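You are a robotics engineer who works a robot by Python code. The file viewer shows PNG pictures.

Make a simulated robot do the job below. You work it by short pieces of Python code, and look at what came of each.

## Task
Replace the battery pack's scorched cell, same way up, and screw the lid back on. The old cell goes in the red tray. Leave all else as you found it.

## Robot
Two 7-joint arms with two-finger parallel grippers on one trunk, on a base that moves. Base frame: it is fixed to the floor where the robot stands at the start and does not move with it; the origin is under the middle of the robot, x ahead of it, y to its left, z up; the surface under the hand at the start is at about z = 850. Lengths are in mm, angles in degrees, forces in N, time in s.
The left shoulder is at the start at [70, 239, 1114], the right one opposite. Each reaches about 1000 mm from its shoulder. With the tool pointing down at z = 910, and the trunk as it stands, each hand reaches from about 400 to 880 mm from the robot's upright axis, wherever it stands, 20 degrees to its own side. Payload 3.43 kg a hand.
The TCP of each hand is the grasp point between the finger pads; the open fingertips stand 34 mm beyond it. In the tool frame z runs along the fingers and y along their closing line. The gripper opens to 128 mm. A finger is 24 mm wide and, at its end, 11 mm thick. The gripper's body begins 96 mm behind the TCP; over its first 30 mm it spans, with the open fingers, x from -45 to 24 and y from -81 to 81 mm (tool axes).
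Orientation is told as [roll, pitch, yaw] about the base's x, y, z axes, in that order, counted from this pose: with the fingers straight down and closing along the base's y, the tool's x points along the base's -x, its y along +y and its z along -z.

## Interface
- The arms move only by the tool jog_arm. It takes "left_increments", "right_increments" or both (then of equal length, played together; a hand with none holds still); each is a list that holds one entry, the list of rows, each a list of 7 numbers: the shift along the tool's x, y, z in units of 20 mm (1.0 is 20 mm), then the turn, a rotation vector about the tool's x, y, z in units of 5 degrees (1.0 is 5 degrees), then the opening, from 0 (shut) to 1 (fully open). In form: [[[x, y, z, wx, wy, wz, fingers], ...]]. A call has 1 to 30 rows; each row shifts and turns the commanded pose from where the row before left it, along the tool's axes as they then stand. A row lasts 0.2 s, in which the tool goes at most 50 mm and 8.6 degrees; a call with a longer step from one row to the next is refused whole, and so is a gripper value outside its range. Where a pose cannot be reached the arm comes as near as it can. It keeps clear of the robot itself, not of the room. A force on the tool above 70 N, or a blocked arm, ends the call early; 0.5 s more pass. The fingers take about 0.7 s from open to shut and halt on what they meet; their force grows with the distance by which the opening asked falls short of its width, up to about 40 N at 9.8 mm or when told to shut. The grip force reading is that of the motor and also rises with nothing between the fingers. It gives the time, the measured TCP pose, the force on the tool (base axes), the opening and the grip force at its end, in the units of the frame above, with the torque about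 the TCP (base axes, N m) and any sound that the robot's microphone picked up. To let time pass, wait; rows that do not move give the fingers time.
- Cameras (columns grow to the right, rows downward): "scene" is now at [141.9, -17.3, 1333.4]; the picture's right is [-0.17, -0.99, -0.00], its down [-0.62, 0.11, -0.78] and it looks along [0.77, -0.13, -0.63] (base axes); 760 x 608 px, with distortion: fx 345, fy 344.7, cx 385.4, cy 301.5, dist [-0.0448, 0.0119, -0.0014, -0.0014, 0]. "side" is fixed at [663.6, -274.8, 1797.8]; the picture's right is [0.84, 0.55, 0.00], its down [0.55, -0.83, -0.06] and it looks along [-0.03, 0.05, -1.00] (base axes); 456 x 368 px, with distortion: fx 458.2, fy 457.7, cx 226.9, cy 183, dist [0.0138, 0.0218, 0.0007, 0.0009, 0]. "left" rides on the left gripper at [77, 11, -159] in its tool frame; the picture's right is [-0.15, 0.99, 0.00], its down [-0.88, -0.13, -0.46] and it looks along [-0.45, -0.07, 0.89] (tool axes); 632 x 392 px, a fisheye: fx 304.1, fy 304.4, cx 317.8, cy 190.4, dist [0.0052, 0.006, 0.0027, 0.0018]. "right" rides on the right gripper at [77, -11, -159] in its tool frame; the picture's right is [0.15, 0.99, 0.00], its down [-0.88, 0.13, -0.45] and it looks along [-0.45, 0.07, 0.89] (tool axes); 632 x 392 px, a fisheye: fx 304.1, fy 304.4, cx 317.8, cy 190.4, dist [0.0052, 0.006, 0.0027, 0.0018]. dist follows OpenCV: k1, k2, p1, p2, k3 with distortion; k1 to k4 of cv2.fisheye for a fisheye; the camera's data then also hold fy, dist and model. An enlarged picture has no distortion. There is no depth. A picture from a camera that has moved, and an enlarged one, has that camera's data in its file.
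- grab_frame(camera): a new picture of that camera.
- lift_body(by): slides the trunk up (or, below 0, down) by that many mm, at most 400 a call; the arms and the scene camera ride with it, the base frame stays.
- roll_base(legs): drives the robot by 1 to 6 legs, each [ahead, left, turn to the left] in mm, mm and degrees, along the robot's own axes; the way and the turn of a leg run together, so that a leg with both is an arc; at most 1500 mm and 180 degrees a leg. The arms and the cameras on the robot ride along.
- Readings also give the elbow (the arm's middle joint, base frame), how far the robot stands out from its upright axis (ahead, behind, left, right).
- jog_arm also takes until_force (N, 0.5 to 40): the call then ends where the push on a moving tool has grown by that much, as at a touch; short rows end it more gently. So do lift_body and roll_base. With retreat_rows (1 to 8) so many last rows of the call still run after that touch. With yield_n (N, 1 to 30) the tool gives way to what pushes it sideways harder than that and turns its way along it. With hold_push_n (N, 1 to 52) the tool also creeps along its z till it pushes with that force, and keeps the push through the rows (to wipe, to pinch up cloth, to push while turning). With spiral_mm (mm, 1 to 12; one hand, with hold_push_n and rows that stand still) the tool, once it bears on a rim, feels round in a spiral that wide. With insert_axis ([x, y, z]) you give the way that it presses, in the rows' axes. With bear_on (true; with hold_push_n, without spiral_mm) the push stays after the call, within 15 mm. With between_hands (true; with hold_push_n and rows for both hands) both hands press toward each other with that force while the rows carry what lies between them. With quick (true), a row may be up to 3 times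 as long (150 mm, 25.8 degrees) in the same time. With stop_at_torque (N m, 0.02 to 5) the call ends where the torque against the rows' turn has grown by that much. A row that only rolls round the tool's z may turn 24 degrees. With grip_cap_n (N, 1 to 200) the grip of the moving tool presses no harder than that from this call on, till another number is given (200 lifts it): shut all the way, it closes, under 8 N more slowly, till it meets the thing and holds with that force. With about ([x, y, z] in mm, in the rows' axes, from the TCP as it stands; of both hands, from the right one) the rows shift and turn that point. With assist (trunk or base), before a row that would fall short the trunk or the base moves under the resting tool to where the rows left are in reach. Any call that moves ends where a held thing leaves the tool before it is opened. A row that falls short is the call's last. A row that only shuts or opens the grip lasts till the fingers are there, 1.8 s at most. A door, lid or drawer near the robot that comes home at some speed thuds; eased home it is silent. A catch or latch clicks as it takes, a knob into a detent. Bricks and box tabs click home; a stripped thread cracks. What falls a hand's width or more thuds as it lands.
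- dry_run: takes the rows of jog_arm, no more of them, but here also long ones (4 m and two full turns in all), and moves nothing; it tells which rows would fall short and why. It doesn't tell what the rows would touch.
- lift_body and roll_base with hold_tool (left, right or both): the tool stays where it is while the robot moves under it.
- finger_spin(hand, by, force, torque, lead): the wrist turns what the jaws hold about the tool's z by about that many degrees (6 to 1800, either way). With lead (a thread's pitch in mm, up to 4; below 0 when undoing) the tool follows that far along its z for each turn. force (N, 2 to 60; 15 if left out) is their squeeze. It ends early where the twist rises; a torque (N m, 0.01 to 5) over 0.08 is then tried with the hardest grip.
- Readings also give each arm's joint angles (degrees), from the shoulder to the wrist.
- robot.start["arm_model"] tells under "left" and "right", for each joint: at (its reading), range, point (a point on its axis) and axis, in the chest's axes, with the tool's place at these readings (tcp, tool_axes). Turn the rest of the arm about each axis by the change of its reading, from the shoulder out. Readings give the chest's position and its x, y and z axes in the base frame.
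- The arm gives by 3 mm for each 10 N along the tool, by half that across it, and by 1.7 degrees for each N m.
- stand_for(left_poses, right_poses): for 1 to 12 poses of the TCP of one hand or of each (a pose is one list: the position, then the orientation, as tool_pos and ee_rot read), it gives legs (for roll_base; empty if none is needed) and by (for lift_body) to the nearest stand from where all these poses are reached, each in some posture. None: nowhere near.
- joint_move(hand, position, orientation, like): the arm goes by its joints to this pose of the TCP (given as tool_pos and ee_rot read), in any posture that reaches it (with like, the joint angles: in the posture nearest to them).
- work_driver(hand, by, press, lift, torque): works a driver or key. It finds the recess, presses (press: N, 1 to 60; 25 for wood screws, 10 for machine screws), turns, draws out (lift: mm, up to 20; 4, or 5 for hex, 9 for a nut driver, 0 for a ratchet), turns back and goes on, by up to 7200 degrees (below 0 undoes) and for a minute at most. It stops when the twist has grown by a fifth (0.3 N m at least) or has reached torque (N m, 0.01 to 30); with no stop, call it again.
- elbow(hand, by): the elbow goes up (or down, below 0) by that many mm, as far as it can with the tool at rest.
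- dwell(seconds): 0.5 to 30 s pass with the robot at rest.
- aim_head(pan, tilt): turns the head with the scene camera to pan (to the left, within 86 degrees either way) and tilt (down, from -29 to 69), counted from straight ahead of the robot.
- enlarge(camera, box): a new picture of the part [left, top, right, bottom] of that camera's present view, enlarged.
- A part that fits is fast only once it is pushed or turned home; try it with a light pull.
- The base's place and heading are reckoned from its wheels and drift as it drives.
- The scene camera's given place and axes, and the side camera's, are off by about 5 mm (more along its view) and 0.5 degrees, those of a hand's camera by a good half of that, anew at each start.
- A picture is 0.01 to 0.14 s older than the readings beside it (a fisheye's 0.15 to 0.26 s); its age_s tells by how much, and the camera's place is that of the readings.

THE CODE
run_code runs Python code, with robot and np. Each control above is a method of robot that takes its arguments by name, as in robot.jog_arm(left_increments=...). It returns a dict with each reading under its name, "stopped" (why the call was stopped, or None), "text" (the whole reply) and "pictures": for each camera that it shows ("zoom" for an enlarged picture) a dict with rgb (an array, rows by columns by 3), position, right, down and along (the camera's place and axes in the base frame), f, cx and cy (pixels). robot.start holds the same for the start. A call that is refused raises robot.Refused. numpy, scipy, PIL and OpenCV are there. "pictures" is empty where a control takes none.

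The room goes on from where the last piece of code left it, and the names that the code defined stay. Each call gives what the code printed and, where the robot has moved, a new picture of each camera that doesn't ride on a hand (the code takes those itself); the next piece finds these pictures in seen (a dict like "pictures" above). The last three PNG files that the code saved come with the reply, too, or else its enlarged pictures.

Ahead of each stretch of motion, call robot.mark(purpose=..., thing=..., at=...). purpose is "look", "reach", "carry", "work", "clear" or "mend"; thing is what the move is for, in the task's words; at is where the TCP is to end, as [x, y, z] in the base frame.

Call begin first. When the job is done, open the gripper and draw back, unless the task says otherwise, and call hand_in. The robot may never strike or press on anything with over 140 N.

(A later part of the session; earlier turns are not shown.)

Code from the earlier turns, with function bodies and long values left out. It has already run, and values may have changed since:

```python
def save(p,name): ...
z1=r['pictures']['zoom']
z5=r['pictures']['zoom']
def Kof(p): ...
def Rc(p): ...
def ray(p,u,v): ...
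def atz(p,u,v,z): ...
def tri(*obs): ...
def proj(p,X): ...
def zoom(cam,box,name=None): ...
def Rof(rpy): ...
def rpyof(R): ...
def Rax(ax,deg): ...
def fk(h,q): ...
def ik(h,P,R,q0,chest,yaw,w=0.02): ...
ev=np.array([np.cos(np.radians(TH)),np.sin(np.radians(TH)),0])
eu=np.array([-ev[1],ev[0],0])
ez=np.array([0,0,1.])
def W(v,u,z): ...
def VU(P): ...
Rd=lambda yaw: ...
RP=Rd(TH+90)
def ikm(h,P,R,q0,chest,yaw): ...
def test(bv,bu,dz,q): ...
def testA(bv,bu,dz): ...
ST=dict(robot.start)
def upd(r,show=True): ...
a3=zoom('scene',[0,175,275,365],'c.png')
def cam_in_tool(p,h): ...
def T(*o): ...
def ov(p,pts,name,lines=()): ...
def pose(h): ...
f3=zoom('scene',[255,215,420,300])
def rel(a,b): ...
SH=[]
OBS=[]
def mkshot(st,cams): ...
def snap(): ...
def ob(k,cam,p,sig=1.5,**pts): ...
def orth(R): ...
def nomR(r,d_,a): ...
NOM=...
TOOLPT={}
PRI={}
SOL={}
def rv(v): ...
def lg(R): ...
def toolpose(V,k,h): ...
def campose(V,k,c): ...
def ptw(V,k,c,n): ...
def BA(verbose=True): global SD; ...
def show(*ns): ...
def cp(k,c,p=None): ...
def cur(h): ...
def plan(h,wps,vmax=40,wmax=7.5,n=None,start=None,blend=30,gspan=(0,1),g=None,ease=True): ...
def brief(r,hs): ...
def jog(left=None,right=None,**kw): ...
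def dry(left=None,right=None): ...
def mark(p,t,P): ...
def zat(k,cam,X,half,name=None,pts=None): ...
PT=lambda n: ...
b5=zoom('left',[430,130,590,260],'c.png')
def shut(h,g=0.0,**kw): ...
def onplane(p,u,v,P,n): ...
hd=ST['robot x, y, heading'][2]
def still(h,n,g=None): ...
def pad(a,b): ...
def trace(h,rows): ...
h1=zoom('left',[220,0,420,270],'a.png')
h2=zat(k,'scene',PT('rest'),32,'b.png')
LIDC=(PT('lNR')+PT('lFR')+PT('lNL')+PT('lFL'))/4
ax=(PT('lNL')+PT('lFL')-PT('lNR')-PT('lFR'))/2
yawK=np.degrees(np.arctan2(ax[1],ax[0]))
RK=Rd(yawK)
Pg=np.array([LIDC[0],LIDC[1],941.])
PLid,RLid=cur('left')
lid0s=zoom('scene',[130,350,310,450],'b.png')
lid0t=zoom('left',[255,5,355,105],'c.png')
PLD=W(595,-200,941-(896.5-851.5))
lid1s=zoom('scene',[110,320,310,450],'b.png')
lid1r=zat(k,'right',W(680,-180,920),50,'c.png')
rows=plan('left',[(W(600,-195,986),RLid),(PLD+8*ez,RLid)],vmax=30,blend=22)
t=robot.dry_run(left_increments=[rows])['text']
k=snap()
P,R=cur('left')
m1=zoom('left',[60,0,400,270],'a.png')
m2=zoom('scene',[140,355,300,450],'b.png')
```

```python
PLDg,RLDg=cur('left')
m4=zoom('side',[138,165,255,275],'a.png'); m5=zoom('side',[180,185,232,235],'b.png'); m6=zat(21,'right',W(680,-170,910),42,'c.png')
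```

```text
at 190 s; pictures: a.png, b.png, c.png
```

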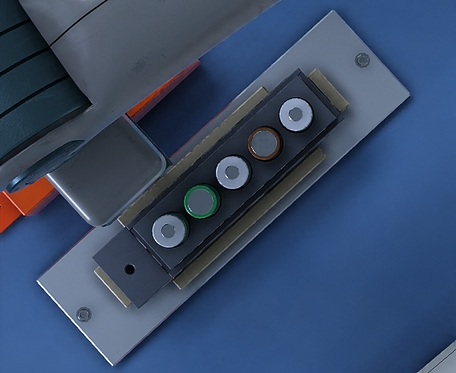

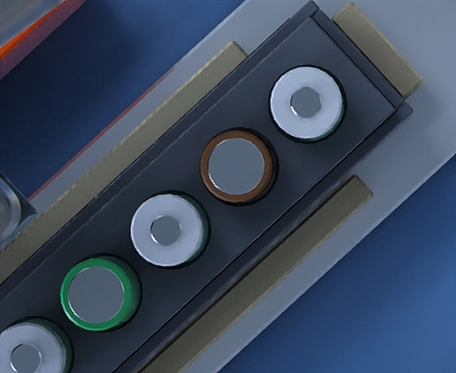

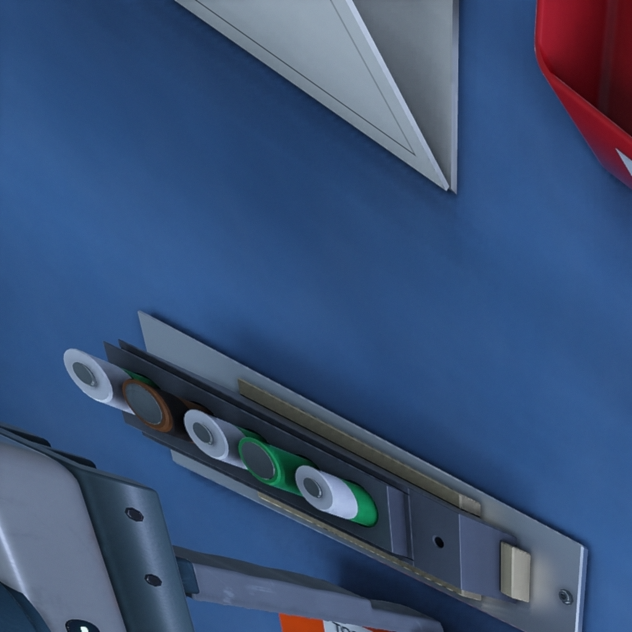

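```python
def BA(verbose=True):
    V={('m',c):np.zeros(6) for c in('left','right','scene','side')}; V.update({('b',c):np.zeros(6) for c in NOM}); V['odo']=np.zeros(3); V['fin']=np.zeros(3)
    fs=[]
    def pri(key,s): fs.append(([key],lambda V,key=key,s=np.array(s,float):V[key]/s))
    for c in NOM: pri(('m',c),[3]*3+[.3]*3); pri(('b',c),[2]*3+[.3]*3)
    for c in('scene','side'): pri(('m',c),[4,4,7,.4,.4,.4])
    pri('odo',[15,15,1]); pri('fin',[.3,1,.5])
    def needt(k,h):
        key=('t',k,h)
        if key not in V:
            V[key]=np.zeros(6)
            def f(V,k=k,h=h,key=key):
                P,R=toolpose(V,k,h); b=V[('b',h)]; p=SH[k]['cams'][h]; x=V[key]
                e=P+R@(NOM[h][0]+b[:3])-p['position']
                return np.r_[(e-x[:3])/.8,(e+x[:3])/2/1.1,lg((R@NOM[h][1]@rv(b[3:])).T@Rc(p))/.11,x[3:]/.15]
            fs.append(([key,('b',h)],f))
        return key
    tags={}
    for k,c,n,d,s in OBS:
        keys=[('m',c)]+(['odo'] if k==0 or c=='side' else [])
        if c in NOM: keys.append(needt(k,c))
        if c=='scene':
            if('s',k) not in V: V[('s',k)]=np.zeros(6); pri(('s',k),[.7]*3+[.08]*3)
            keys.append(('s',k))
        if n[0]=='F': keys+=['fin',needt(k,{'l':'left','r':'right'}[n[1]])]
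        else:
            if('p',n) not in V:
                p=SH[k]['cams'][c]; dd=Rc(p)@d
                V[('p',n)]=np.array([0,0,60.]) if n in TOOLPT else p['position']+dd*(880-p['position'][2])/dd[2]
                x0=V[('p',n)].copy(); fs.append(([('p',n)],lambda V,n=n,x0=x0:(V[('p',n)]-x0)/1000))
                if n in PRI: fs.append(([('p',n)],lambda V,n=n:((V[('p',n)] if n in TOOLPT else VU(V[('p',n)]))-PRI[n][0])/PRI[n][1]))
            keys.append(('p',n))
            if n in TOOLPT: keys.append(needt(k,TOOLPT[n]))
        def f(V,k=k,c=c,n=n,d=d,s=s):
            P,R=campose(V,k,c); e=R.T@(ptw(V,k,c,n)-P); return (e/np.linalg.norm(e)-d/np.linalg.norm(d))/s
        tags[len(fs)]=(k,c,n); fs.append((list(dict.fromkeys(keys)),f))
    for h in NOM: needt(len(SH)-1,h)
    for key in V:
        if key in SOL: V[key]=SOL[key].copy()
    idx={};n=0
    for key in V: idx[key]=n; n+=len(V[key])
    for it in range(12):
        Hh=np.zeros((n,n)); g=np.zeros(n); cost=0; bad=[]
        for i,(keys,f) in enumerate(fs):
            r0=f(V); J=[];cols=[]
            for key in keys:
                for j in range(len(V[key])):
                    V[key][j]+=1e-4; J.append((f(V)-r0)/1e-4); V[key][j]-=1e-4; cols.append(idx[key]+j)
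            J=np.array(J).T; nr=np.linalg.norm(r0); w=1 if (nr<3 or i not in tags or it<2) else 3/nr
            Hh[np.ix_(cols,cols)]+=w*J.T@J; g[cols]+=w*J.T@r0; cost+=nr**2
            if nr>(3.2 if i in tags else 4.5): bad.append((tags.get(i,keys[0]),round(float(nr),1)))
        dx=-np.linalg.solve(Hh,g)
        for key in V: V[key]=V[key]+dx[idx[key]:idx[key]+len(V[key])]
        if abs(dx).max()<0.01: break
    SOL.clear(); SOL.update(V); C=np.linalg.inv(Hh); global SD
    SD={key:np.sqrt(np.diag(C))[idx[key]:idx[key]+len(V[key])] for key in V}
    if verbose: print('cost',round(cost,1),'n obs',len(OBS),'bad',bad)
ob(21,'side',m4,sig=1,bL=(362.5,60),bR=(83,314.5),thr=(129.5,269),pNL=(333,10),pFL=(410,94),pNR=(37,280),pFR=(112,364))
ob(21,'side',m5,c1=(304.5,102),c2=(236,165),c3=(165,229),c4=(96.5,293),c5=(25,356))
ob(21,'right',m6,c1=(83,373),c2=(146,404),c3=(204,432),c4=(260,461),c5=(312,488),thr=(439,542),bR=(564,595),pFR=(583,546),pFL=(138,311))
ob(21,'left',m1,sig=1,c5=(297,467),c4=(319,516),thr=(300,364),bR=(305,247),pFR=(230,240),pNR=(373,218),cF=(245,343),cN=(336,329))
ob(21,'scene',m2,c5=(458,201),thr=(590,242.5),cF=(630,191),cN=(623,288),bR=(746,290))
BA(); show('c1','c2','c3','c4','c5','thr','hole','cF','cN','pNR','pFR','pNL','pFL','bL','bR','sbL','sbR','nub','rest')
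for kk in range(1,22):
    print(kk,*[VU(SOL[('t',kk,h)][:3]).round(1) if ('t',kk,h) in SOL else None for h in NOM])
c=cp(2,'left',b5); c2_=cp(1,'scene',f3)
print('tray',T((c,92,293),(c2_,524,505)),T((c,543,215),(c2_,187,532)),T((c,466,467),(c2_,205,397)),VU(atz(c2_,508,377,886)),'floor',T((c,393,407),(c2_,221,454)))
```

```text
cost 293.7 n obs 249 bad [(('t', 18, 'left'), 4.6)]
c1 [ 679.6 -112.7  925.3] [0.6 0.7 2.6]
c2 [ 679.6 -136.4  924.4] [0.6 0.7 2.5]
c3 [ 679.5 -160.6  924.5] [0.6 0.6 2.5]
c4 [ 679.8 -184.3  925.2] [0.5 0.6 1.1]
c5 [ 679.5 -208.6  925.3] [0.5 0.5 1. ]
thr [ 679.9 -242.6  896.2] [0.6 0.4 1.1]
hole [ 680.1 -242.6  898.8] [0.3 0.4 0.9]
cF [ 700.2 -254.1  895.1] [0.4 0.4 1. ]
cN [ 660.8 -254.4  894.8] [0.4 0.4 1. ]
pNR [ 645.7 -294.1  855.1] [0.3 0.3 0.8]
pFR [ 714.  -294.4  855.1] [0.4 0.4 0.8]
pNL [645.9 -53.  855.3] [0.6 0.6 1.1]
pFL [714.7 -53.1 855.2] [0.7 0.7 2. ]
bL [680.3 -60.6 858.1] [0.6 0.6 1.1]
bR [ 679.8 -286.8  858.5] [0.3 0.3 0.8]
sbL [690.2 157.  858.2] [1.2 1.  1.6]
sbR [690.4  61.2 857.5] [1.  0.8 1.4]
nub [690.7  77.2 872.5] [1.  0.9 1.4]
rest [ 799.9 -370.7  869.8] [0.4 0.3 0.8]
1 [ 0.6 -1.1 -0.3] [-0.8 -0.1 -1. ]
2 [ 1.1  0.2 -1.1] None
3 [ 0.1 -0.7 -0.3] None
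4 [ 0.  -1.3 -0.4] None
5 [-0.3 -0.6 -0.5] [ 0.2 -1.3 -0.4]
6 None None
7 [-0.  -0.7 -0.6] [ 0.6 -1.2 -0.7]
8 None [0.6 1.1 0.4]
9 None [ 0.5  1.6 -1. ]
10 None [-1.1  1.2  0.7]
11 None [-0.5 -0.9  0.8]
12 [-0.1  0.1  0.2] [-0.  -0.4  0.6]
13 [0.5 0.8 0.4] [-0.3 -0.6  0.5]
14 [-0.9  1.   0.2] [-0.3 -0.5  0.5]
15 [-0.3 -0.2  0.9] None
16 [0.  0.8 1.1] None
17 None None
18 [ 2.1 -3.3  2. ] None
19 [ 0.9  0.8 -0.5] None
20 None [-0.6  0.5  0. ]
21 [-0.  -0.2  0.6] [-0.4  0.3  0.1]
tray (array([ 872.5, -432. ,  893.9]), [0.1, 0.1]) (array([ 885.9, -284.9,  888.3]), [0.4, 0.4]) (array([ 993. , -290. ,  887.5]), [0.5, 0.5]) [ 985.28 -439.06  886.  ] floor (array([ 985.6, -293.4,  856.6]), [0.2, 0.2])
at 190 s; pictures: none, as the robot has not moved
```

```python
n1=zoom('side',[278,108,326,150],'a.png'); n2=zoom('scene',[0,400,70,456],'b.png'); save(z5,'c.png')
c=cp(21,'left',m1); s_=cp(21,'scene',m2); sd=cp(21,'right',m6)
print('spigot',T((c,275,414),(s_,532,196)),T((c,346,404),(s_,522,281)))
```

```text
spigot (array([ 685.4, -228.5,  916.4]), [0.2, 0.2]) (array([ 664.1, -224.1,  901.2]), [0.1, 0.1])
at 190 s; pictures: a.png, b.png, c.png
```

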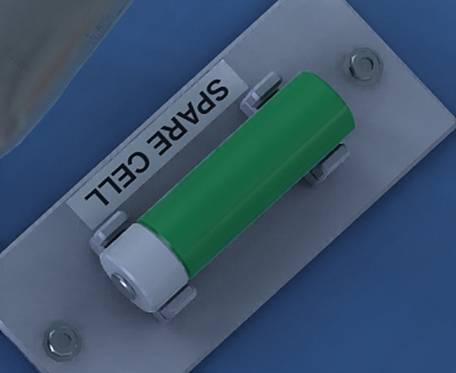

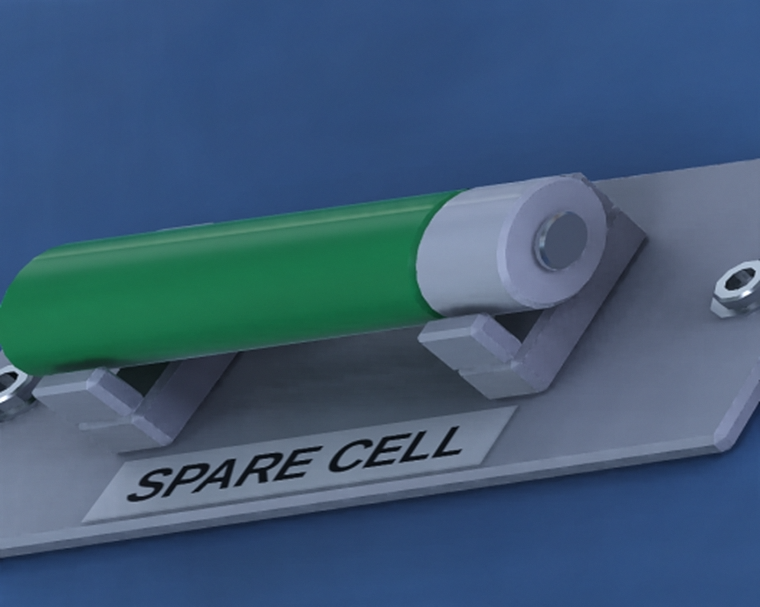

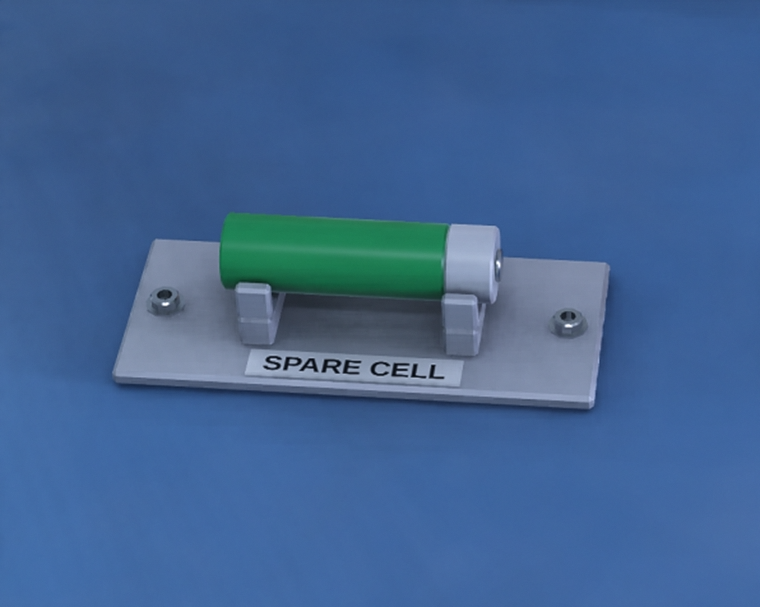

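```python
ob(0,'scene',z5,sig=2.5,pr1=(268,284),pr2=(238,283),pr3=(476,295),pr4=(444,294))
ob(21,'scene',n2,sig=3,pr1=(103,367),pr2=(40,378),pr3=(487,314),pr4=(425,322),nub=(564,240),sbR=(740,280))
ob(21,'side',n1,sbL=(364,65),sbR=(61,342),nub=(122,288))
BA(); show('pr1','pr2','pr3','pr4','nub','sbL','sbR')
def sidept(p,u,v,z):
    X=atz(cp(21,'side',p),u,v,z); o=SOL['odo']; return rv([0,0,-o[2]])@(X-[600+o[0],-400+o[1],0])+[600,-400,0]
for px in [(303,70),(355,127),(136,222),(190,279),(100,258),(152,312)]: print(px,VU(sidept(n1,*px,872.5)))
ch=np.array(ST['chest position'])
q=np.array(ST['left_joint angles'])
for n,P,R in [('old30',W(679.6,-150,942),Rax(ev,30)@RK),('old30up',W(679.6,-150,1015),Rax(ev,30)@RK),('old45up',W(679.6,-160,1010),Rax(ev,45)@RK),('sp60',W(690,160,890),Rax(ev,-60)@RK),('sp70',W(690,160,885),Rax(ev,-70)@RK),
              ('trayA',W(925,-320,915),Rax(ev,-35)@RK),('trayB',W(905,-320,910),Rax(ez,40)@Rax(ev,-45)@RK),('trayC',W(895,-340,910),Rax(ez,60)@Rax(ev,-45)@RK)]:
    q,e,el=ikm('left',P,R,q,ch,hd); print(n,round(e,1),q.round(0),VU(el).round(0),'wrist',VU(P-235*R[:,2]).round(0))
c=cp(1,'scene',a3); print('sheet',T((c,672,64),(cp(0,'scene',z1),736,64)),VU(atz(c,726,490,851)),VU(atz(c,757,342,851)))
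```

```text
cost 295.1 n obs 262 bad [(('t', 18, 'left'), 4.6)]
pr1 [680.6 129.9 871.3] [1.6 1.1 1.7]
pr2 [679.7 136.7 872. ] [1.6 1.1 1.7]
pr3 [680.3  81.6 871.3] [1.5 1.  1.6]
pr4 [680.   88.9 871.7] [1.5 1.  1.6]
nub [690.9  77.1 872.1] [0.8 0.8 1.2]
sbL [690.3 157.1 858. ] [1.  1.  1.5]
sbR [690.3  61.1 857.5] [0.8 0.8 1.2]
(303, 70) [682.07 141.93 872.5 ]
(355, 127) [699.76 141.69 872.5 ]
(136, 222) [681.98  89.71 872.5 ]
(190, 279) [699.94  89.86 872.5 ]
(100, 258) [682.51  77.98 872.5 ]
(152, 312) [699.64  78.27 872.5 ]
old30 0.0 [ 118.   24. -120.  120.  -77.   93.   -4.] [ 621.   32. 1291.] wrist [ 680. -268. 1146.]
old30up 0.0 [ 127.   25. -119.  118.  -69.   96.  -10.] [ 589.   34. 1343.] wrist [ 680. -268. 1219.]
old45up 0.0 [ 128.   12. -127.  115.  -68.   99.   -7.] [ 605.  -52. 1360.] wrist [ 680. -326. 1176.]
sp60 0.0 [  62.   79.  -72.   73.  -33.   90. -102.] [ 365.  297. 1070.] wrist [ 690.  364. 1008.]
sp70 0.0 [  57.   77.  -71.   67.  -24.   94. -107.] [ 376.  291. 1052.] wrist [690. 381. 965.]
trayA 0.0 [ 87.  25. -84.  69. -68.  69. -49.] [ 663.   28. 1093.] wrist [ 925. -185. 1108.]
trayB 0.0 [  79.   35.  -80.  100. -111.   52.   19.] [ 626.   98. 1050.] wrist [ 798. -193. 1076.]
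trayC 0.0 [  84.   30.  -88.  107. -131.   62.   57.] [ 646.   65. 1074.] wrist [ 751. -257. 1076.]
sheet (array([1003.7, -220.4, 1110. ]), [0.3, 0.3]) [ 841.44 -216.37  851.  ] [1029.57 -224.66  851.  ]
at 190 s; pictures: none, as the robot has not moved
```

```python
RO=Rax(ev,-55)@RK
C2=PT('c2').copy(); C2[2]=925
PO=C2-5.5*eu-17.5*ez-RO@np.array([-12,0,34]); print(VU(PO))
mark('clear','lid',PLDg+50*ez)
shut('left',54/128)
rows=plan('left',[(PLDg+62*ez,RLDg),(W(650,-160,985),Rax(ev,-28)@RK),(PO+28*ez,RO)],g=36/128,gspan=(.35,.85),blend=20,wmax=7)
rows+=still('left',1,36/128)
for a,Ra in trace('left',rows): print(VU(a+Ra@[-12,0,34]).round(0))
t=robot.dry_run(left_increments=[rows])['text']; print(t)
if 'every row' in t:
    mark('reach','scorched cell',PO); jog(left=rows)
    k=snap(); P,R=cur('left'); print(k,VU(P),rpyof(R))
    o1=zat(k,'left',W(680,-165,915),85,'a.png',[PT('c%d'%i) for i in range(1,6)]); o2=zoom('scene',[130,350,310,490],'b.png'); o3=zoom('side',[110,150,260,280],'c.png')
```

```text
[ 679.67 -120.9   936.83]
t 190.6 stopped None
  left [ 594.9 -199.2  894.9] [0.0, 0.0, 76.1] F [-0.2 -0.4  0.2] M [-0.02, -0.03, 0.0] grip 54.1 0.0 q [90.8, 41.4, -87.0, 138.4, -87.1, 92.0, 7.8]
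  > left_mean force: [-0.46, 0.09, -0.26]
  > right_mean force: [0.08, -0.27, -0.83]
  > left joints allow a turn about the tool's z of: [180.0, -160.0]
[ 595. -187.  874.]
[ 595. -187.  899.]
[ 600. -185.  924.]
[ 613. -180.  931.]
[ 625. -175.  937.]
[ 638. -170.  943.]
[ 650. -165.  948.]
[ 658. -159.  945.]
[ 665. -154.  941.]
[ 672. -148.  938.]
[ 677. -144.  936.]
[ 680. -142.  935.]
[ 680. -142.  935.]
every row is in reach
t 194.2 stopped None
  left [ 678.4 -121.4  964.8] [0.1, 54.9, 76.1] F [-0.1 -0.7  0.6] M [-0.01, 0.02, -0.01] grip 36.4 0.1 q [69.3, 72.7, -66.7, 117.8, -50.9, 59.4, -56.0]
  > left joints allow a turn about the tool's z of: [120.0, -240.0]
22 [ 678.66 -121.73  964.27] [ 0.14 54.89 76.09]
at 194 s; pictures: scene, side, a.png, b.png, c.png
```

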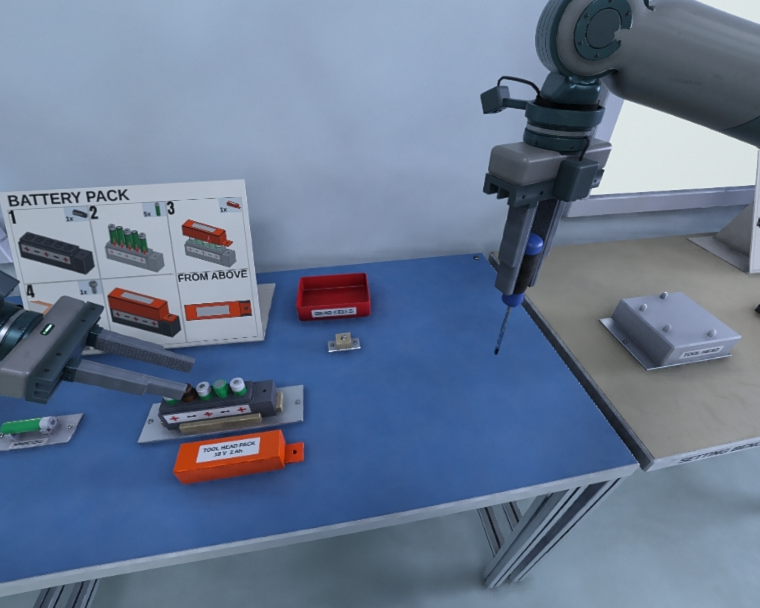

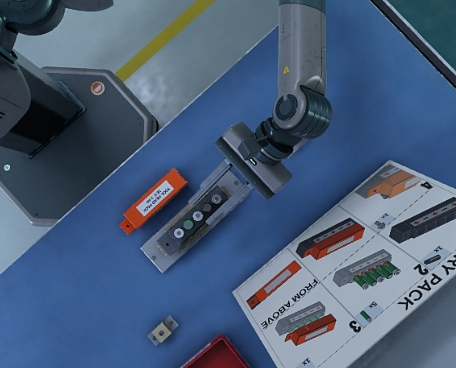

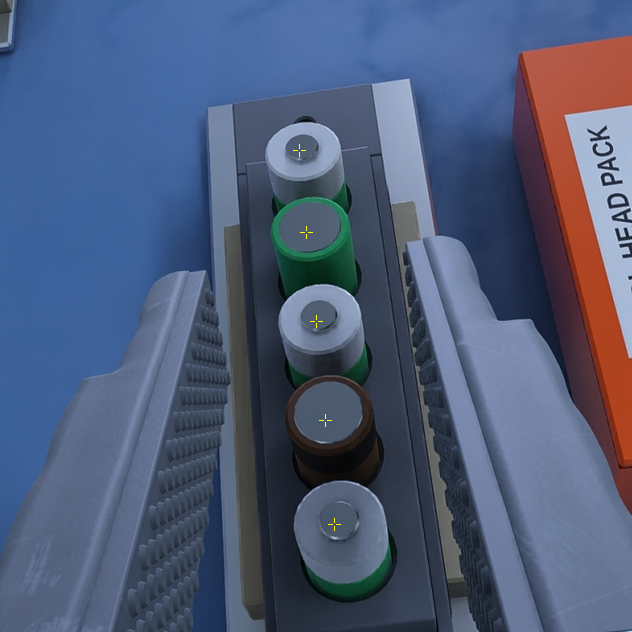

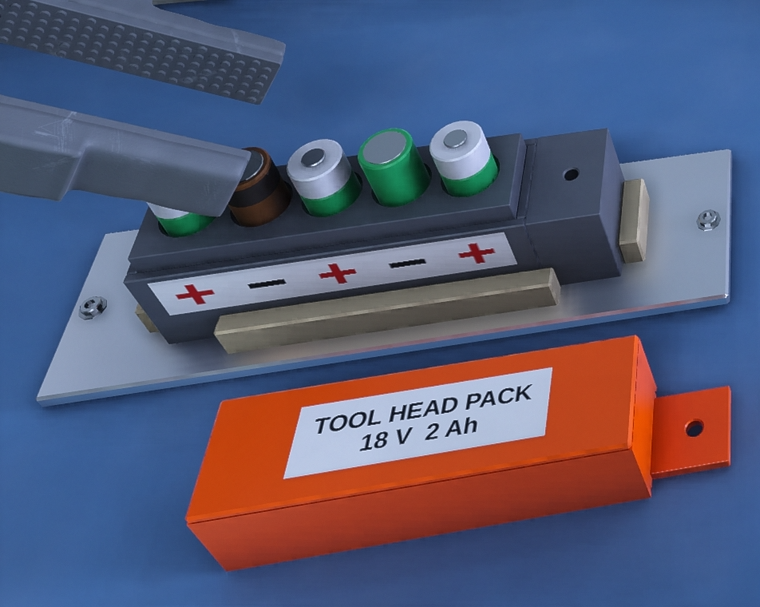

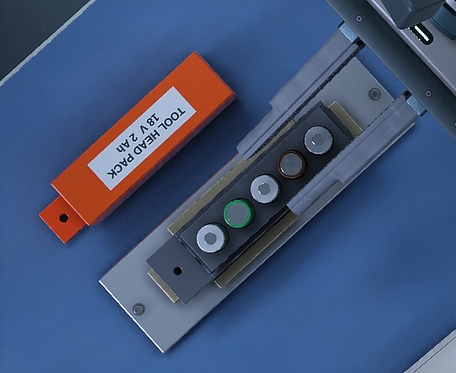

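```python
ob(22,'left',o1,c1=(339,520),c2=(329,413),c3=(319,315),c4=(311,227),c5=(302,147),pFR=(208,107),pNR=(409,79))
ob(22,'scene',o2,c3=(312,156),c4=(385,146),c5=(455,138),thr=(571,174),bR=(709,216),bL=(91,304),cF=(608,128),cN=(600,213),pNR=(728,296),pFR=(731,150),pNL=(38,398),
   dNR=(629,444),dFR=(637,336),dNL=(187,521),dFL=(221,402),dhl=(694,427))
ob(22,'side',o3,sig=1,dNR=(50,183),dFR=(89,226),dNL=(196,51),dFL=(235,94),dhl=(63,218))
BA(); show('c1','c2','c3','c4','c5','dNR','dFR','dNL','dFL','dhl')
C2=PT('c2').copy(); C2[2]=925
PO=C2-5.5*eu-17.5*ez-RO@np.array([-12,0,34])
jog(left=plan('left',[(PO,RO)],start=toolpose(SOL,22,'left'),n=4,g=28/128)+still('left',1,28/128))
k=snap(); P,R=cur('left'); print(k,VU(P),VU(PO),rpyof(R))
o1=zat(k,'left',C2,60,'a.png'); o2=zat(k,'scene',C2,40,'b.png')
```

```text
cost 309.0 n obs 290 bad [(('t', 18, 'left'), 4.7)]
c1 [ 679.5 -112.7  925.5] [0.5 0.6 1.5]
c2 [ 679.5 -136.5  925.3] [0.5 0.6 1.3]
c3 [ 679.5 -160.5  925.6] [0.4 0.5 0.9]
c4 [ 679.6 -184.4  925.4] [0.4 0.5 0.8]
c5 [ 679.6 -208.5  925.2] [0.4 0.4 0.7]
dNR [ 575.5 -268.9  886.8] [0.7 0.6 1.5]
dFR [ 615.4 -268.7  884.9] [0.7 0.6 1.4]
dNL [ 575.5 -133.8  883.8] [0.7 0.7 1.5]
dFL [ 615.5 -133.3  883.6] [0.7 0.7 1.4]
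dhl [ 595.5 -283.7  855.1] [0.7 0.6 1.6]
t 195.5 stopped None
  left [ 679.8 -122.1  937.1] [0.4, 55.0, 75.7] F [-0.1 -1.1  1.1] M [0.03, 0.0, 0.0] grip 28.4 0.1 q [66.4, 72.1, -67.5, 117.0, -51.8, 58.1, -58.9]
  > left joints allow a turn about the tool's z of: [120.0, -240.0]
23 [ 679.78 -122.09  937.35] [ 679.53 -120.99  936.83] [ 0.39 54.97 75.71]
at 195 s; pictures: scene, side, a.png, b.png
```

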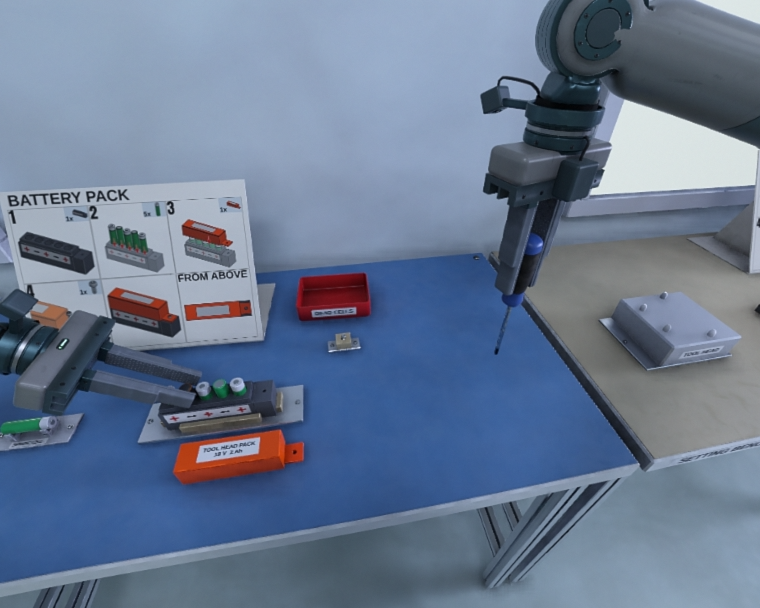

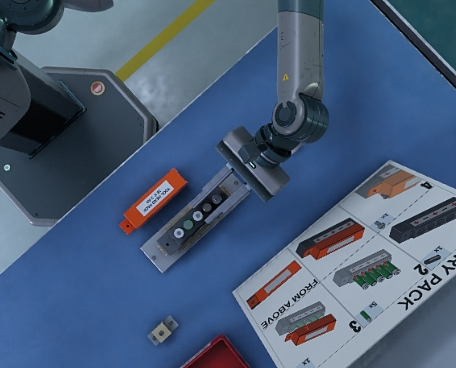

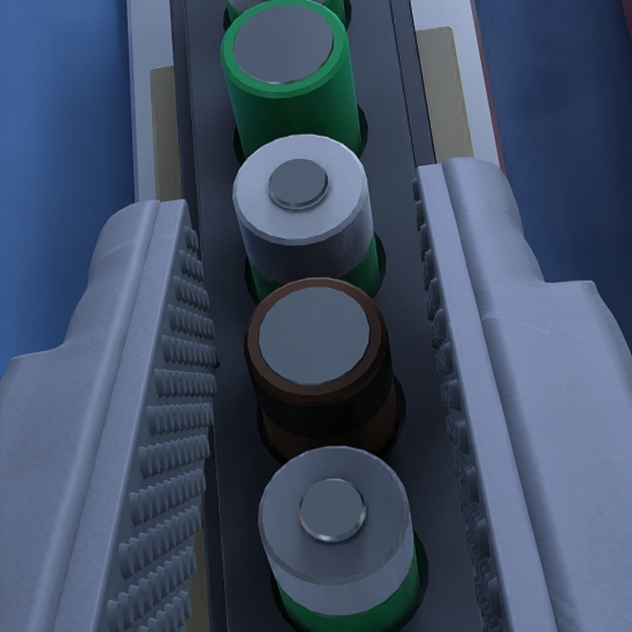

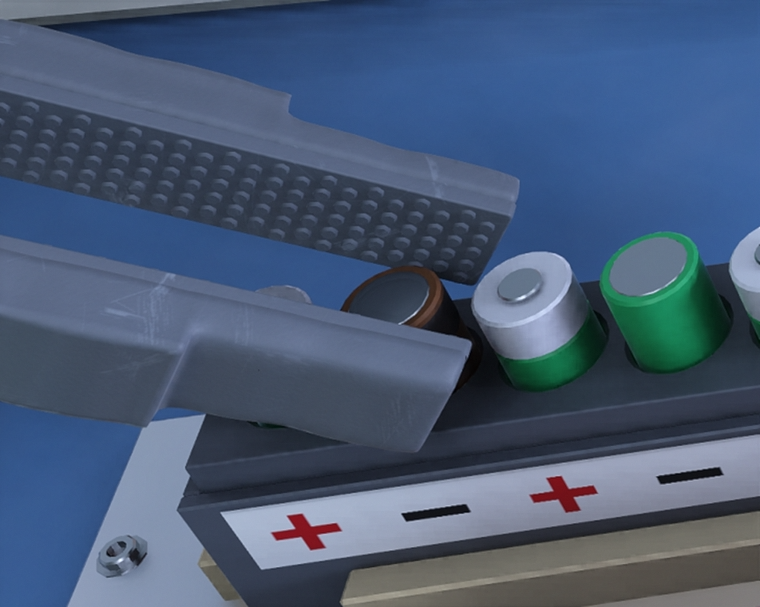

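```python
shut('left',grip_cap_n=20)
P,R=cur('left'); cellT=R.T@(C2-P); cellB=R.T@(C2-65*ez-P)
mark('carry','scorched cell',W(918,-375,900))
r=jog(left=plan('left',[(P+52*ez,R)],n=5),until_force=15)
k=snap(); P,R=cur('left'); print(k,VU(P),rpyof(R))
o1=zat(k,'left',C2+10*ez,80,'a.png'); o2=zat(k,'scene',C2+15*ez,50,'b.png')
```

```text
t 196.7 stopped None
  left [ 679.5 -122.   937. ] [-0.1, 55.1, 75.3] F [ 0.  -0.2  0.3] M [0.0, 0.02, -0.04] grip 17.1 19.5 q [66.2, 72.2, -67.4, 117.1, -51.7, 57.9, -59.2]
  > left_mean force: [0.19, 0.1, -0.19]
  > right_mean force: [0.34, 0.14, -1.08]
  > left joints allow a turn about the tool's z of: [120.0, -240.0]
t 199.3 stopped None
  left [ 678.8 -123.7  989.1] [-0.4, 55.1, 75.1] F [-0.1  0.3 -1.1] M [0.02, -0.01, 0.0] grip 17.1 19.4 q [72.9, 72.4, -67.1, 117.5, -49.3, 61.0, -54.7]
  > left joints allow a turn about the tool's z of: [120.0, -240.0]
24 [ 678.81 -122.59  988.17] [-0.42 55.15 75.05]
at 199 s; pictures: scene, side, a.png, b.png
```

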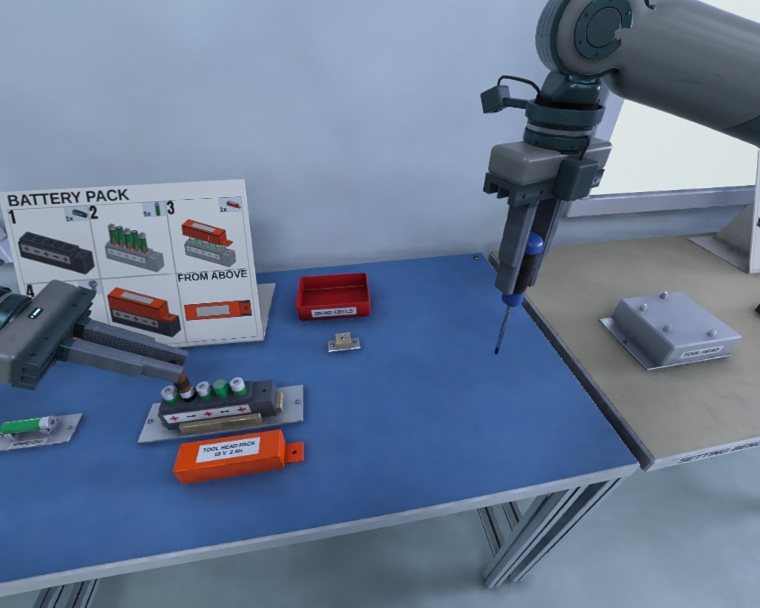

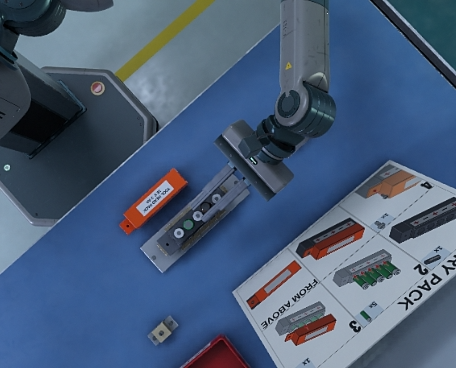

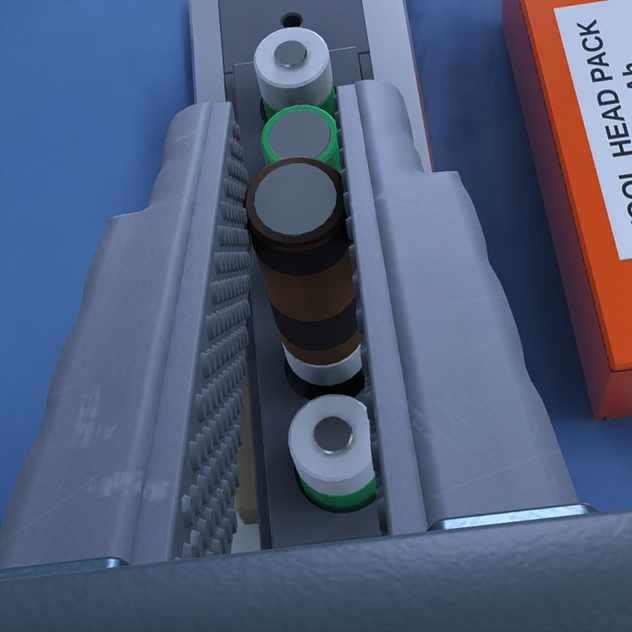

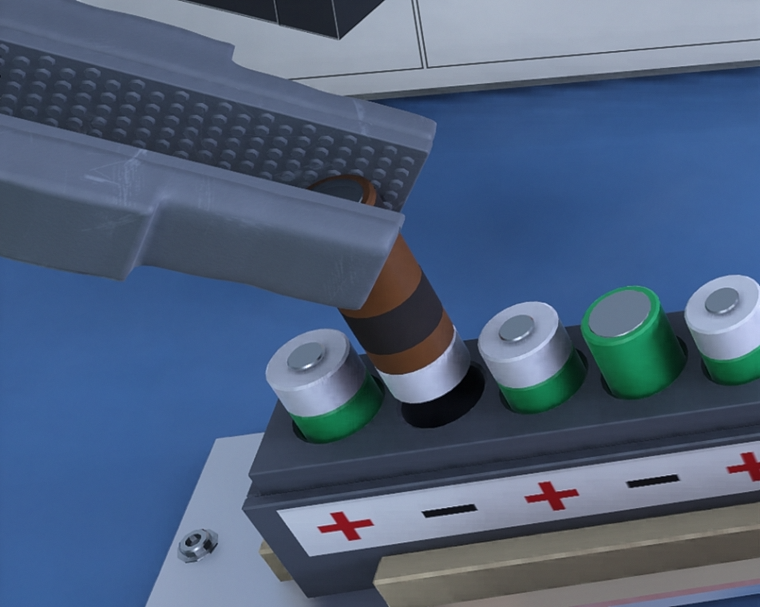

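```python
RT=Rax(ev,20)@RK
Bt=W(916,-322,866); PTr=Bt-RT@cellB
print('TCP',VU(PTr),'top',VU(PTr+RT@cellT),'corner',VU(PTr+RT@[12,0,34]),VU(PTr+RT@[-12,0,34]))
P,R=cur('left')
rows=plan('left',[(P+42*ez,R),(W(770,-325,1025),Rax(ev,-8)@RK),(PTr+62*ez,RT),(PTr+8*ez,RT)],blend=22)
q=np.array(ST['left_joint angles'])
for a,Ra in trace('left',rows):
    q,e,el=ik('left',a,Ra,q,ch,hd); print(VU(a+Ra@cellB).round(0),'body',VU(a+Ra@[-45,-81,-110]).round(0),'wrist',VU(a-235*Ra[:,2]).round(0),'el',VU(el).round(0),round(e,1))
dry(left=rows)
```

```text
TCP [ 916.57 -392.75  899.18] top [ 916.35 -384.83  882.67] corner [ 916.63 -392.4   863.13] [ 916.51 -369.85  871.34]
[ 679. -137.  924.] body [ 760.   -7. 1027.] wrist [ 679.   70. 1135.] el [ 419.  280. 1081.] 0.0
[ 680. -139.  945.] body [ 762.  -10. 1048.] wrist [ 681.   67. 1156.] el [ 425.  278. 1086.] 0.0
[ 690. -154.  952.] body [ 772.  -36. 1068.] wrist [ 691.   29. 1183.] el [ 461.  261. 1096.] 0.0
[ 704. -175.  951.] body [ 785.  -72. 1080.] wrist [ 704.  -21. 1203.] el [ 504.  235. 1109.] 0.0
[ 717. -195.  951.] body [ 799. -109. 1092.] wrist [ 718.  -73. 1220.] el [ 546.  203. 1127.] 0.0
[ 731. -216.  952.] body [ 812. -147. 1103.] wrist [ 731. -128. 1234.] el [ 583.  163. 1147.] 0.0
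[ 744. -237.  955.] body [ 825. -187. 1113.] wrist [ 744. -184. 1246.] el [ 614.  119. 1168.] 0.0
[ 758. -259.  958.] body [ 839. -228. 1121.] wrist [ 758. -241. 1254.] el [ 639.   69. 1188.] 0.0
[ 775. -277.  960.] body [ 856. -266. 1125.] wrist [ 775. -295. 1255.] el [ 657.   17. 1203.] 0.0
[ 804. -287.  953.] body [ 886. -293. 1119.] wrist [ 805. -336. 1245.] el [ 669.  -29. 1207.] 0.0
[ 836. -296.  945.] body [ 917. -319. 1109.] wrist [ 836. -375. 1230.] el [ 677.  -78. 1206.] 0.0
[ 867. -306.  938.] body [ 949. -346. 1099.] wrist [ 868. -414. 1213.] el [ 680. -134. 1201.] 0.0
[ 899. -316.  931.] body [ 980. -373. 1087.] wrist [ 899. -452. 1194.] el [ 674. -200. 1188.] 0.0
[ 916. -322.  911.] body [ 997. -388. 1063.] wrist [ 916. -473. 1165.] el [ 666. -246. 1165.] 0.0
[ 916. -322.  886.] body [ 997. -388. 1038.] wrist [ 917. -473. 1140.] el [ 668. -244. 1152.] 0.0
[ 916. -322.  874.] body [ 997. -388. 1026.] wrist [ 917. -473. 1128.] el [ 669. -244. 1145.] 0.0
16 rows: every row is in reach
at 199 s; pictures: scene, side
```

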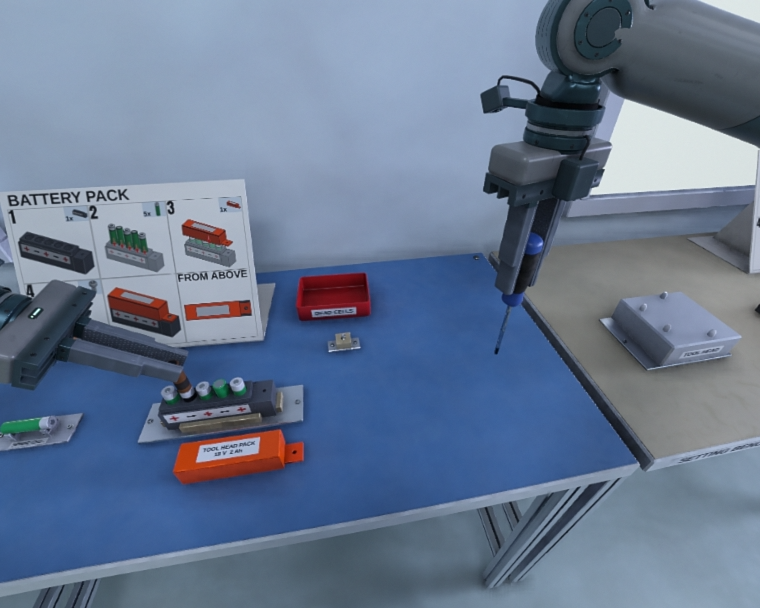

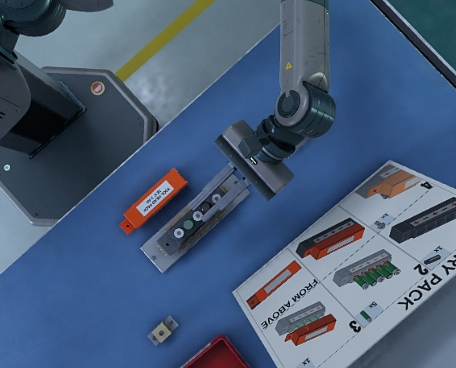

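```python
mark('carry','scorched cell',PTr)
jog(left=rows)
k=snap(); P,R=cur('left'); print(k,VU(P),rpyof(R),VU(P+R@cellB))
o1=zoom('left',[130,20,500,280],'a.png'); o2=zat(k,'scene',PTr,55,'b.png'); o3=zat(k,'scene',C2-20*ez,40,'c.png')
```

```text
t 203.9 stopped None
  left [ 920.  -390.7  906.4] [0.2, -20.2, 76.2] F [-0.6 -0.5 -0.7] M [-0.01, -0.01, -0.01] grip 17.1 19.2 q [95.3, -11.7, -101.7, 37.6, -90.0, 101.6, -41.7]
  > left joints allow a turn about the tool's z of: [130.0, -210.0]
25 [ 919.14 -391.21  906.88] [  0.19 -20.21  76.21] [ 918.04 -320.34  873.95]
at 204 s; pictures: scene, side, a.png, b.png, c.png
```

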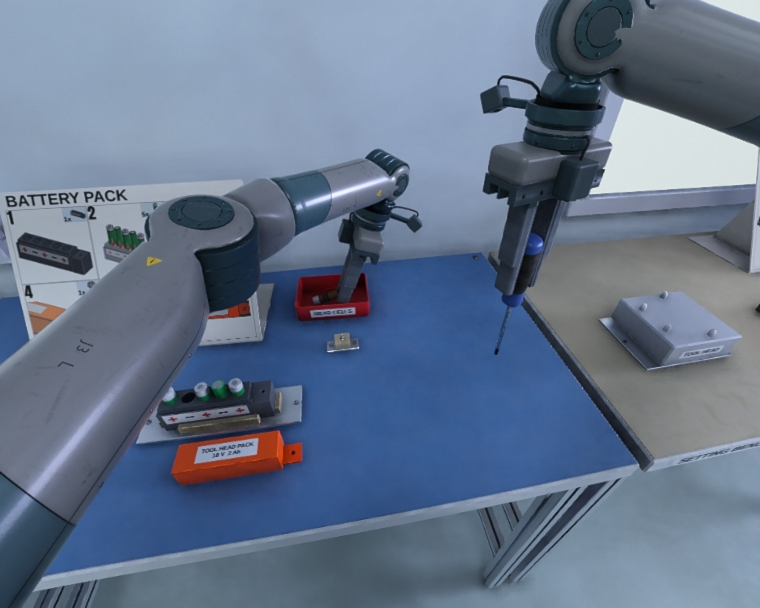

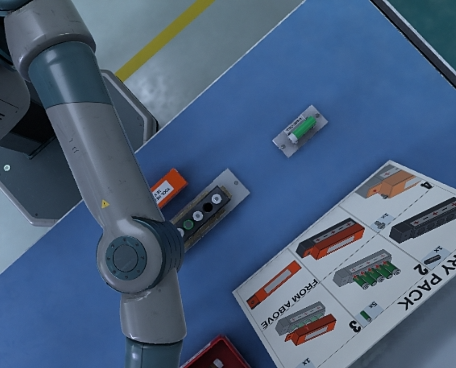

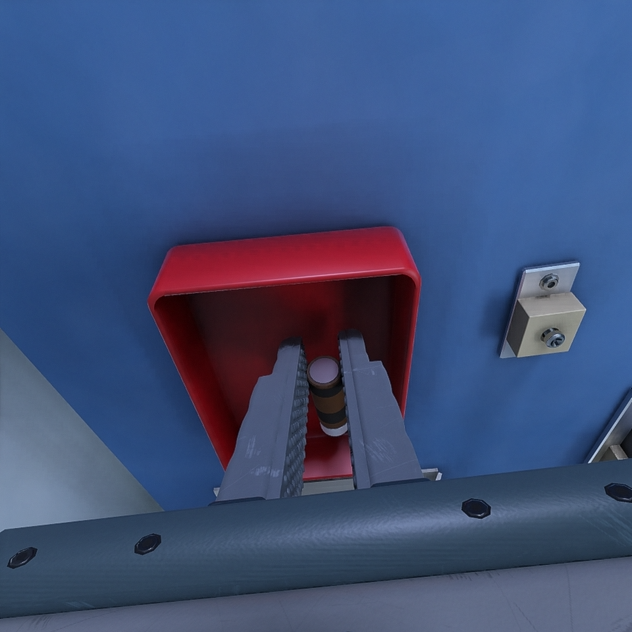

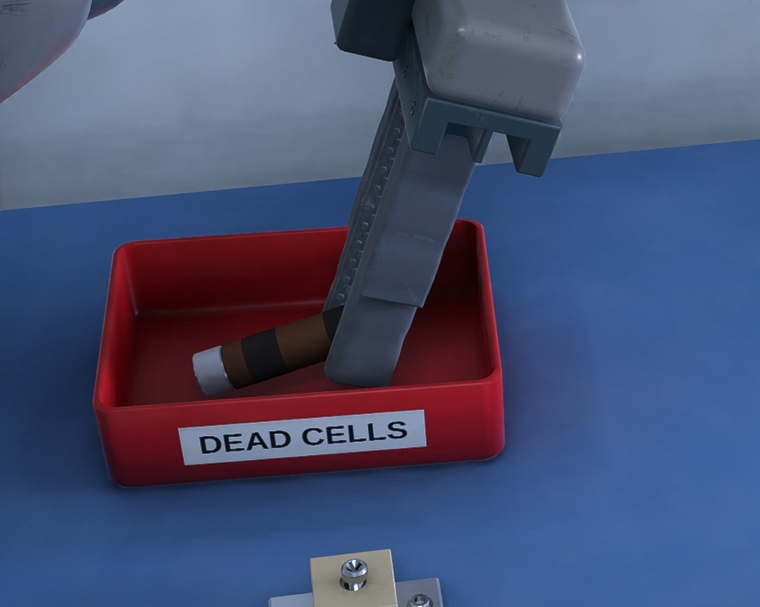

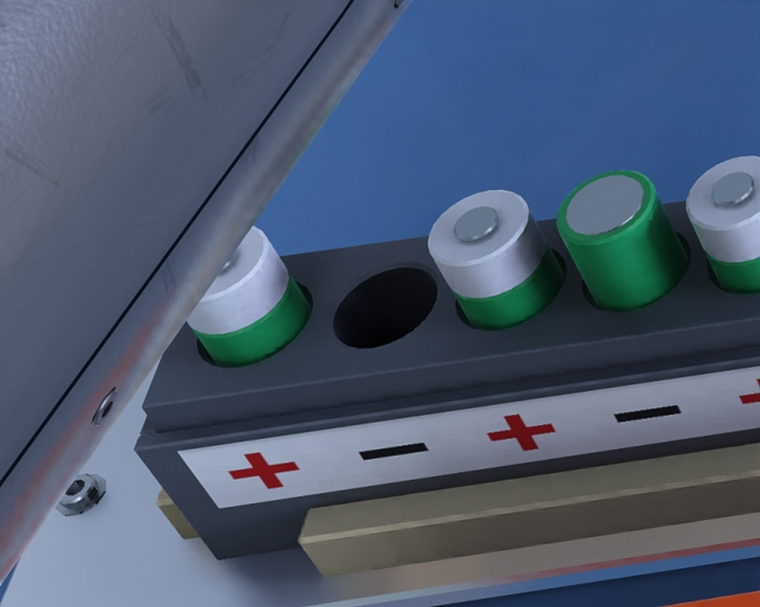

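```python
o4=zoom('side',[180,185,232,235]); o5=zat(25,'left',PT('rest'),28)
ob(25,'scene',o3,pock=(385.5,305.5),c3=(475,222),c4=(605,204),c5=(732,187),bL=(76,487))
P,R=cur('left')
jog(left=plan('left',[(P-13*ez,R)],n=4,ease=False),until_force=2)
mark('clear','scorched cell',P+50*ez)
shut('left',30/128)
RN=Rax(ev,-60)@RP
PN=W(690.9,116.5,867)-RN@np.array([-12,0,34]); print(VU(PN))
P,R=cur('left')
rows=plan('left',[(P+70*ez,R),(W(770,-315,1025),Rax(ev,-5)@RK),(W(695,60,985),Rax(ev,-52)@RP),(PN+32*ez,RN)],blend=25,vmax=45,g=40/128,gspan=(.3,.7))
rows+=still('left',1,40/128)
q=np.array(ST['left_joint angles'])
for a,Ra in trace('left',rows): print(VU(a+Ra@[-12,0,34]).round(0),'body',VU(a+Ra@[-45,-81,-110]).round(0))
t=robot.dry_run(left_increments=[rows])['text']; print(t)
save(o4,'a.png'); save(o5,'b.png'); zat(25,'scene',PTr,55,'c.png');
```

```text
t 205.5 stopped stopped in row 4 (left hand): the force on the tool changed by as much as was asked; the commanded pose now lies on the row's line, as far along as the tool got
  left [ 918.5 -391.4  897.3] [0.3, -20.2, 76.3] F [-0.5 -1.  -0.5] M [-0.02, -0.03, -0.02] grip 17.1 19.3 q [94.5, -11.6, -102.0, 37.9, -90.3, 101.0, -41.3]
  > left joints allow a turn about the tool's z of: [130.0, -210.0]
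  > stopped in row 4 (left hand): the force on the tool changed by as much as was asked; the commanded pose now lies on the row's line, as far along as the tool got
t 206.1 stopped None
  left [ 918.6 -391.2  897.6] [0.3, -20.2, 76.3] F [ 0.2 -0.7  0.1] M [0.02, 0.03, 0.01] grip 30.0 0.0 q [94.5, -11.7, -102.0, 37.9, -90.3, 101.0, -41.4]
  > left_mean force: [0.16, 0.02, -0.25]
  > right_mean force: [-0.14, 0.05, -0.69]
  > left joints allow a turn about the tool's z of: [130.0, -210.0]
[690.9  139.94 894.39]
[ 918. -369.  883.] body [1000. -387. 1029.]
[ 918. -369.  912.] body [1000. -387. 1058.]
[ 904. -363.  943.] body [ 986. -375. 1089.]
[ 869. -348.  955.] body [ 950. -344. 1103.]
[ 833. -332.  968.] body [ 914. -313. 1114.]
[ 797. -317.  980.] body [ 878. -283. 1124.]
[ 769. -295.  988.] body [ 850. -246. 1127.]
[ 759. -257.  984.] body [ 840. -196. 1118.]
[ 751. -219.  979.] body [ 832. -145. 1107.]
[ 743. -180.  974.] body [ 824.  -95. 1095.]
[ 734. -142.  970.] body [ 815.  -46. 1083.]
[ 726. -103.  966.] body [ 807.    3. 1070.]
[718. -64. 963.] body [ 798.   50. 1056.]
[709. -25. 960.] body [ 790.   97. 1042.]
[701.  14. 957.] body [ 782.  143. 1028.]
[695.  50. 946.] body [ 776.  185. 1007.]
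[693.  84. 923.] body [774. 222. 975.]
[691. 106. 907.] body [772. 246. 953.]
[691. 116. 899.] body [772. 258. 942.]
[691. 116. 899.] body [772. 258. 942.]
every row is in reach
at 206 s; pictures: scene, side, a.png, b.png, c.png
```

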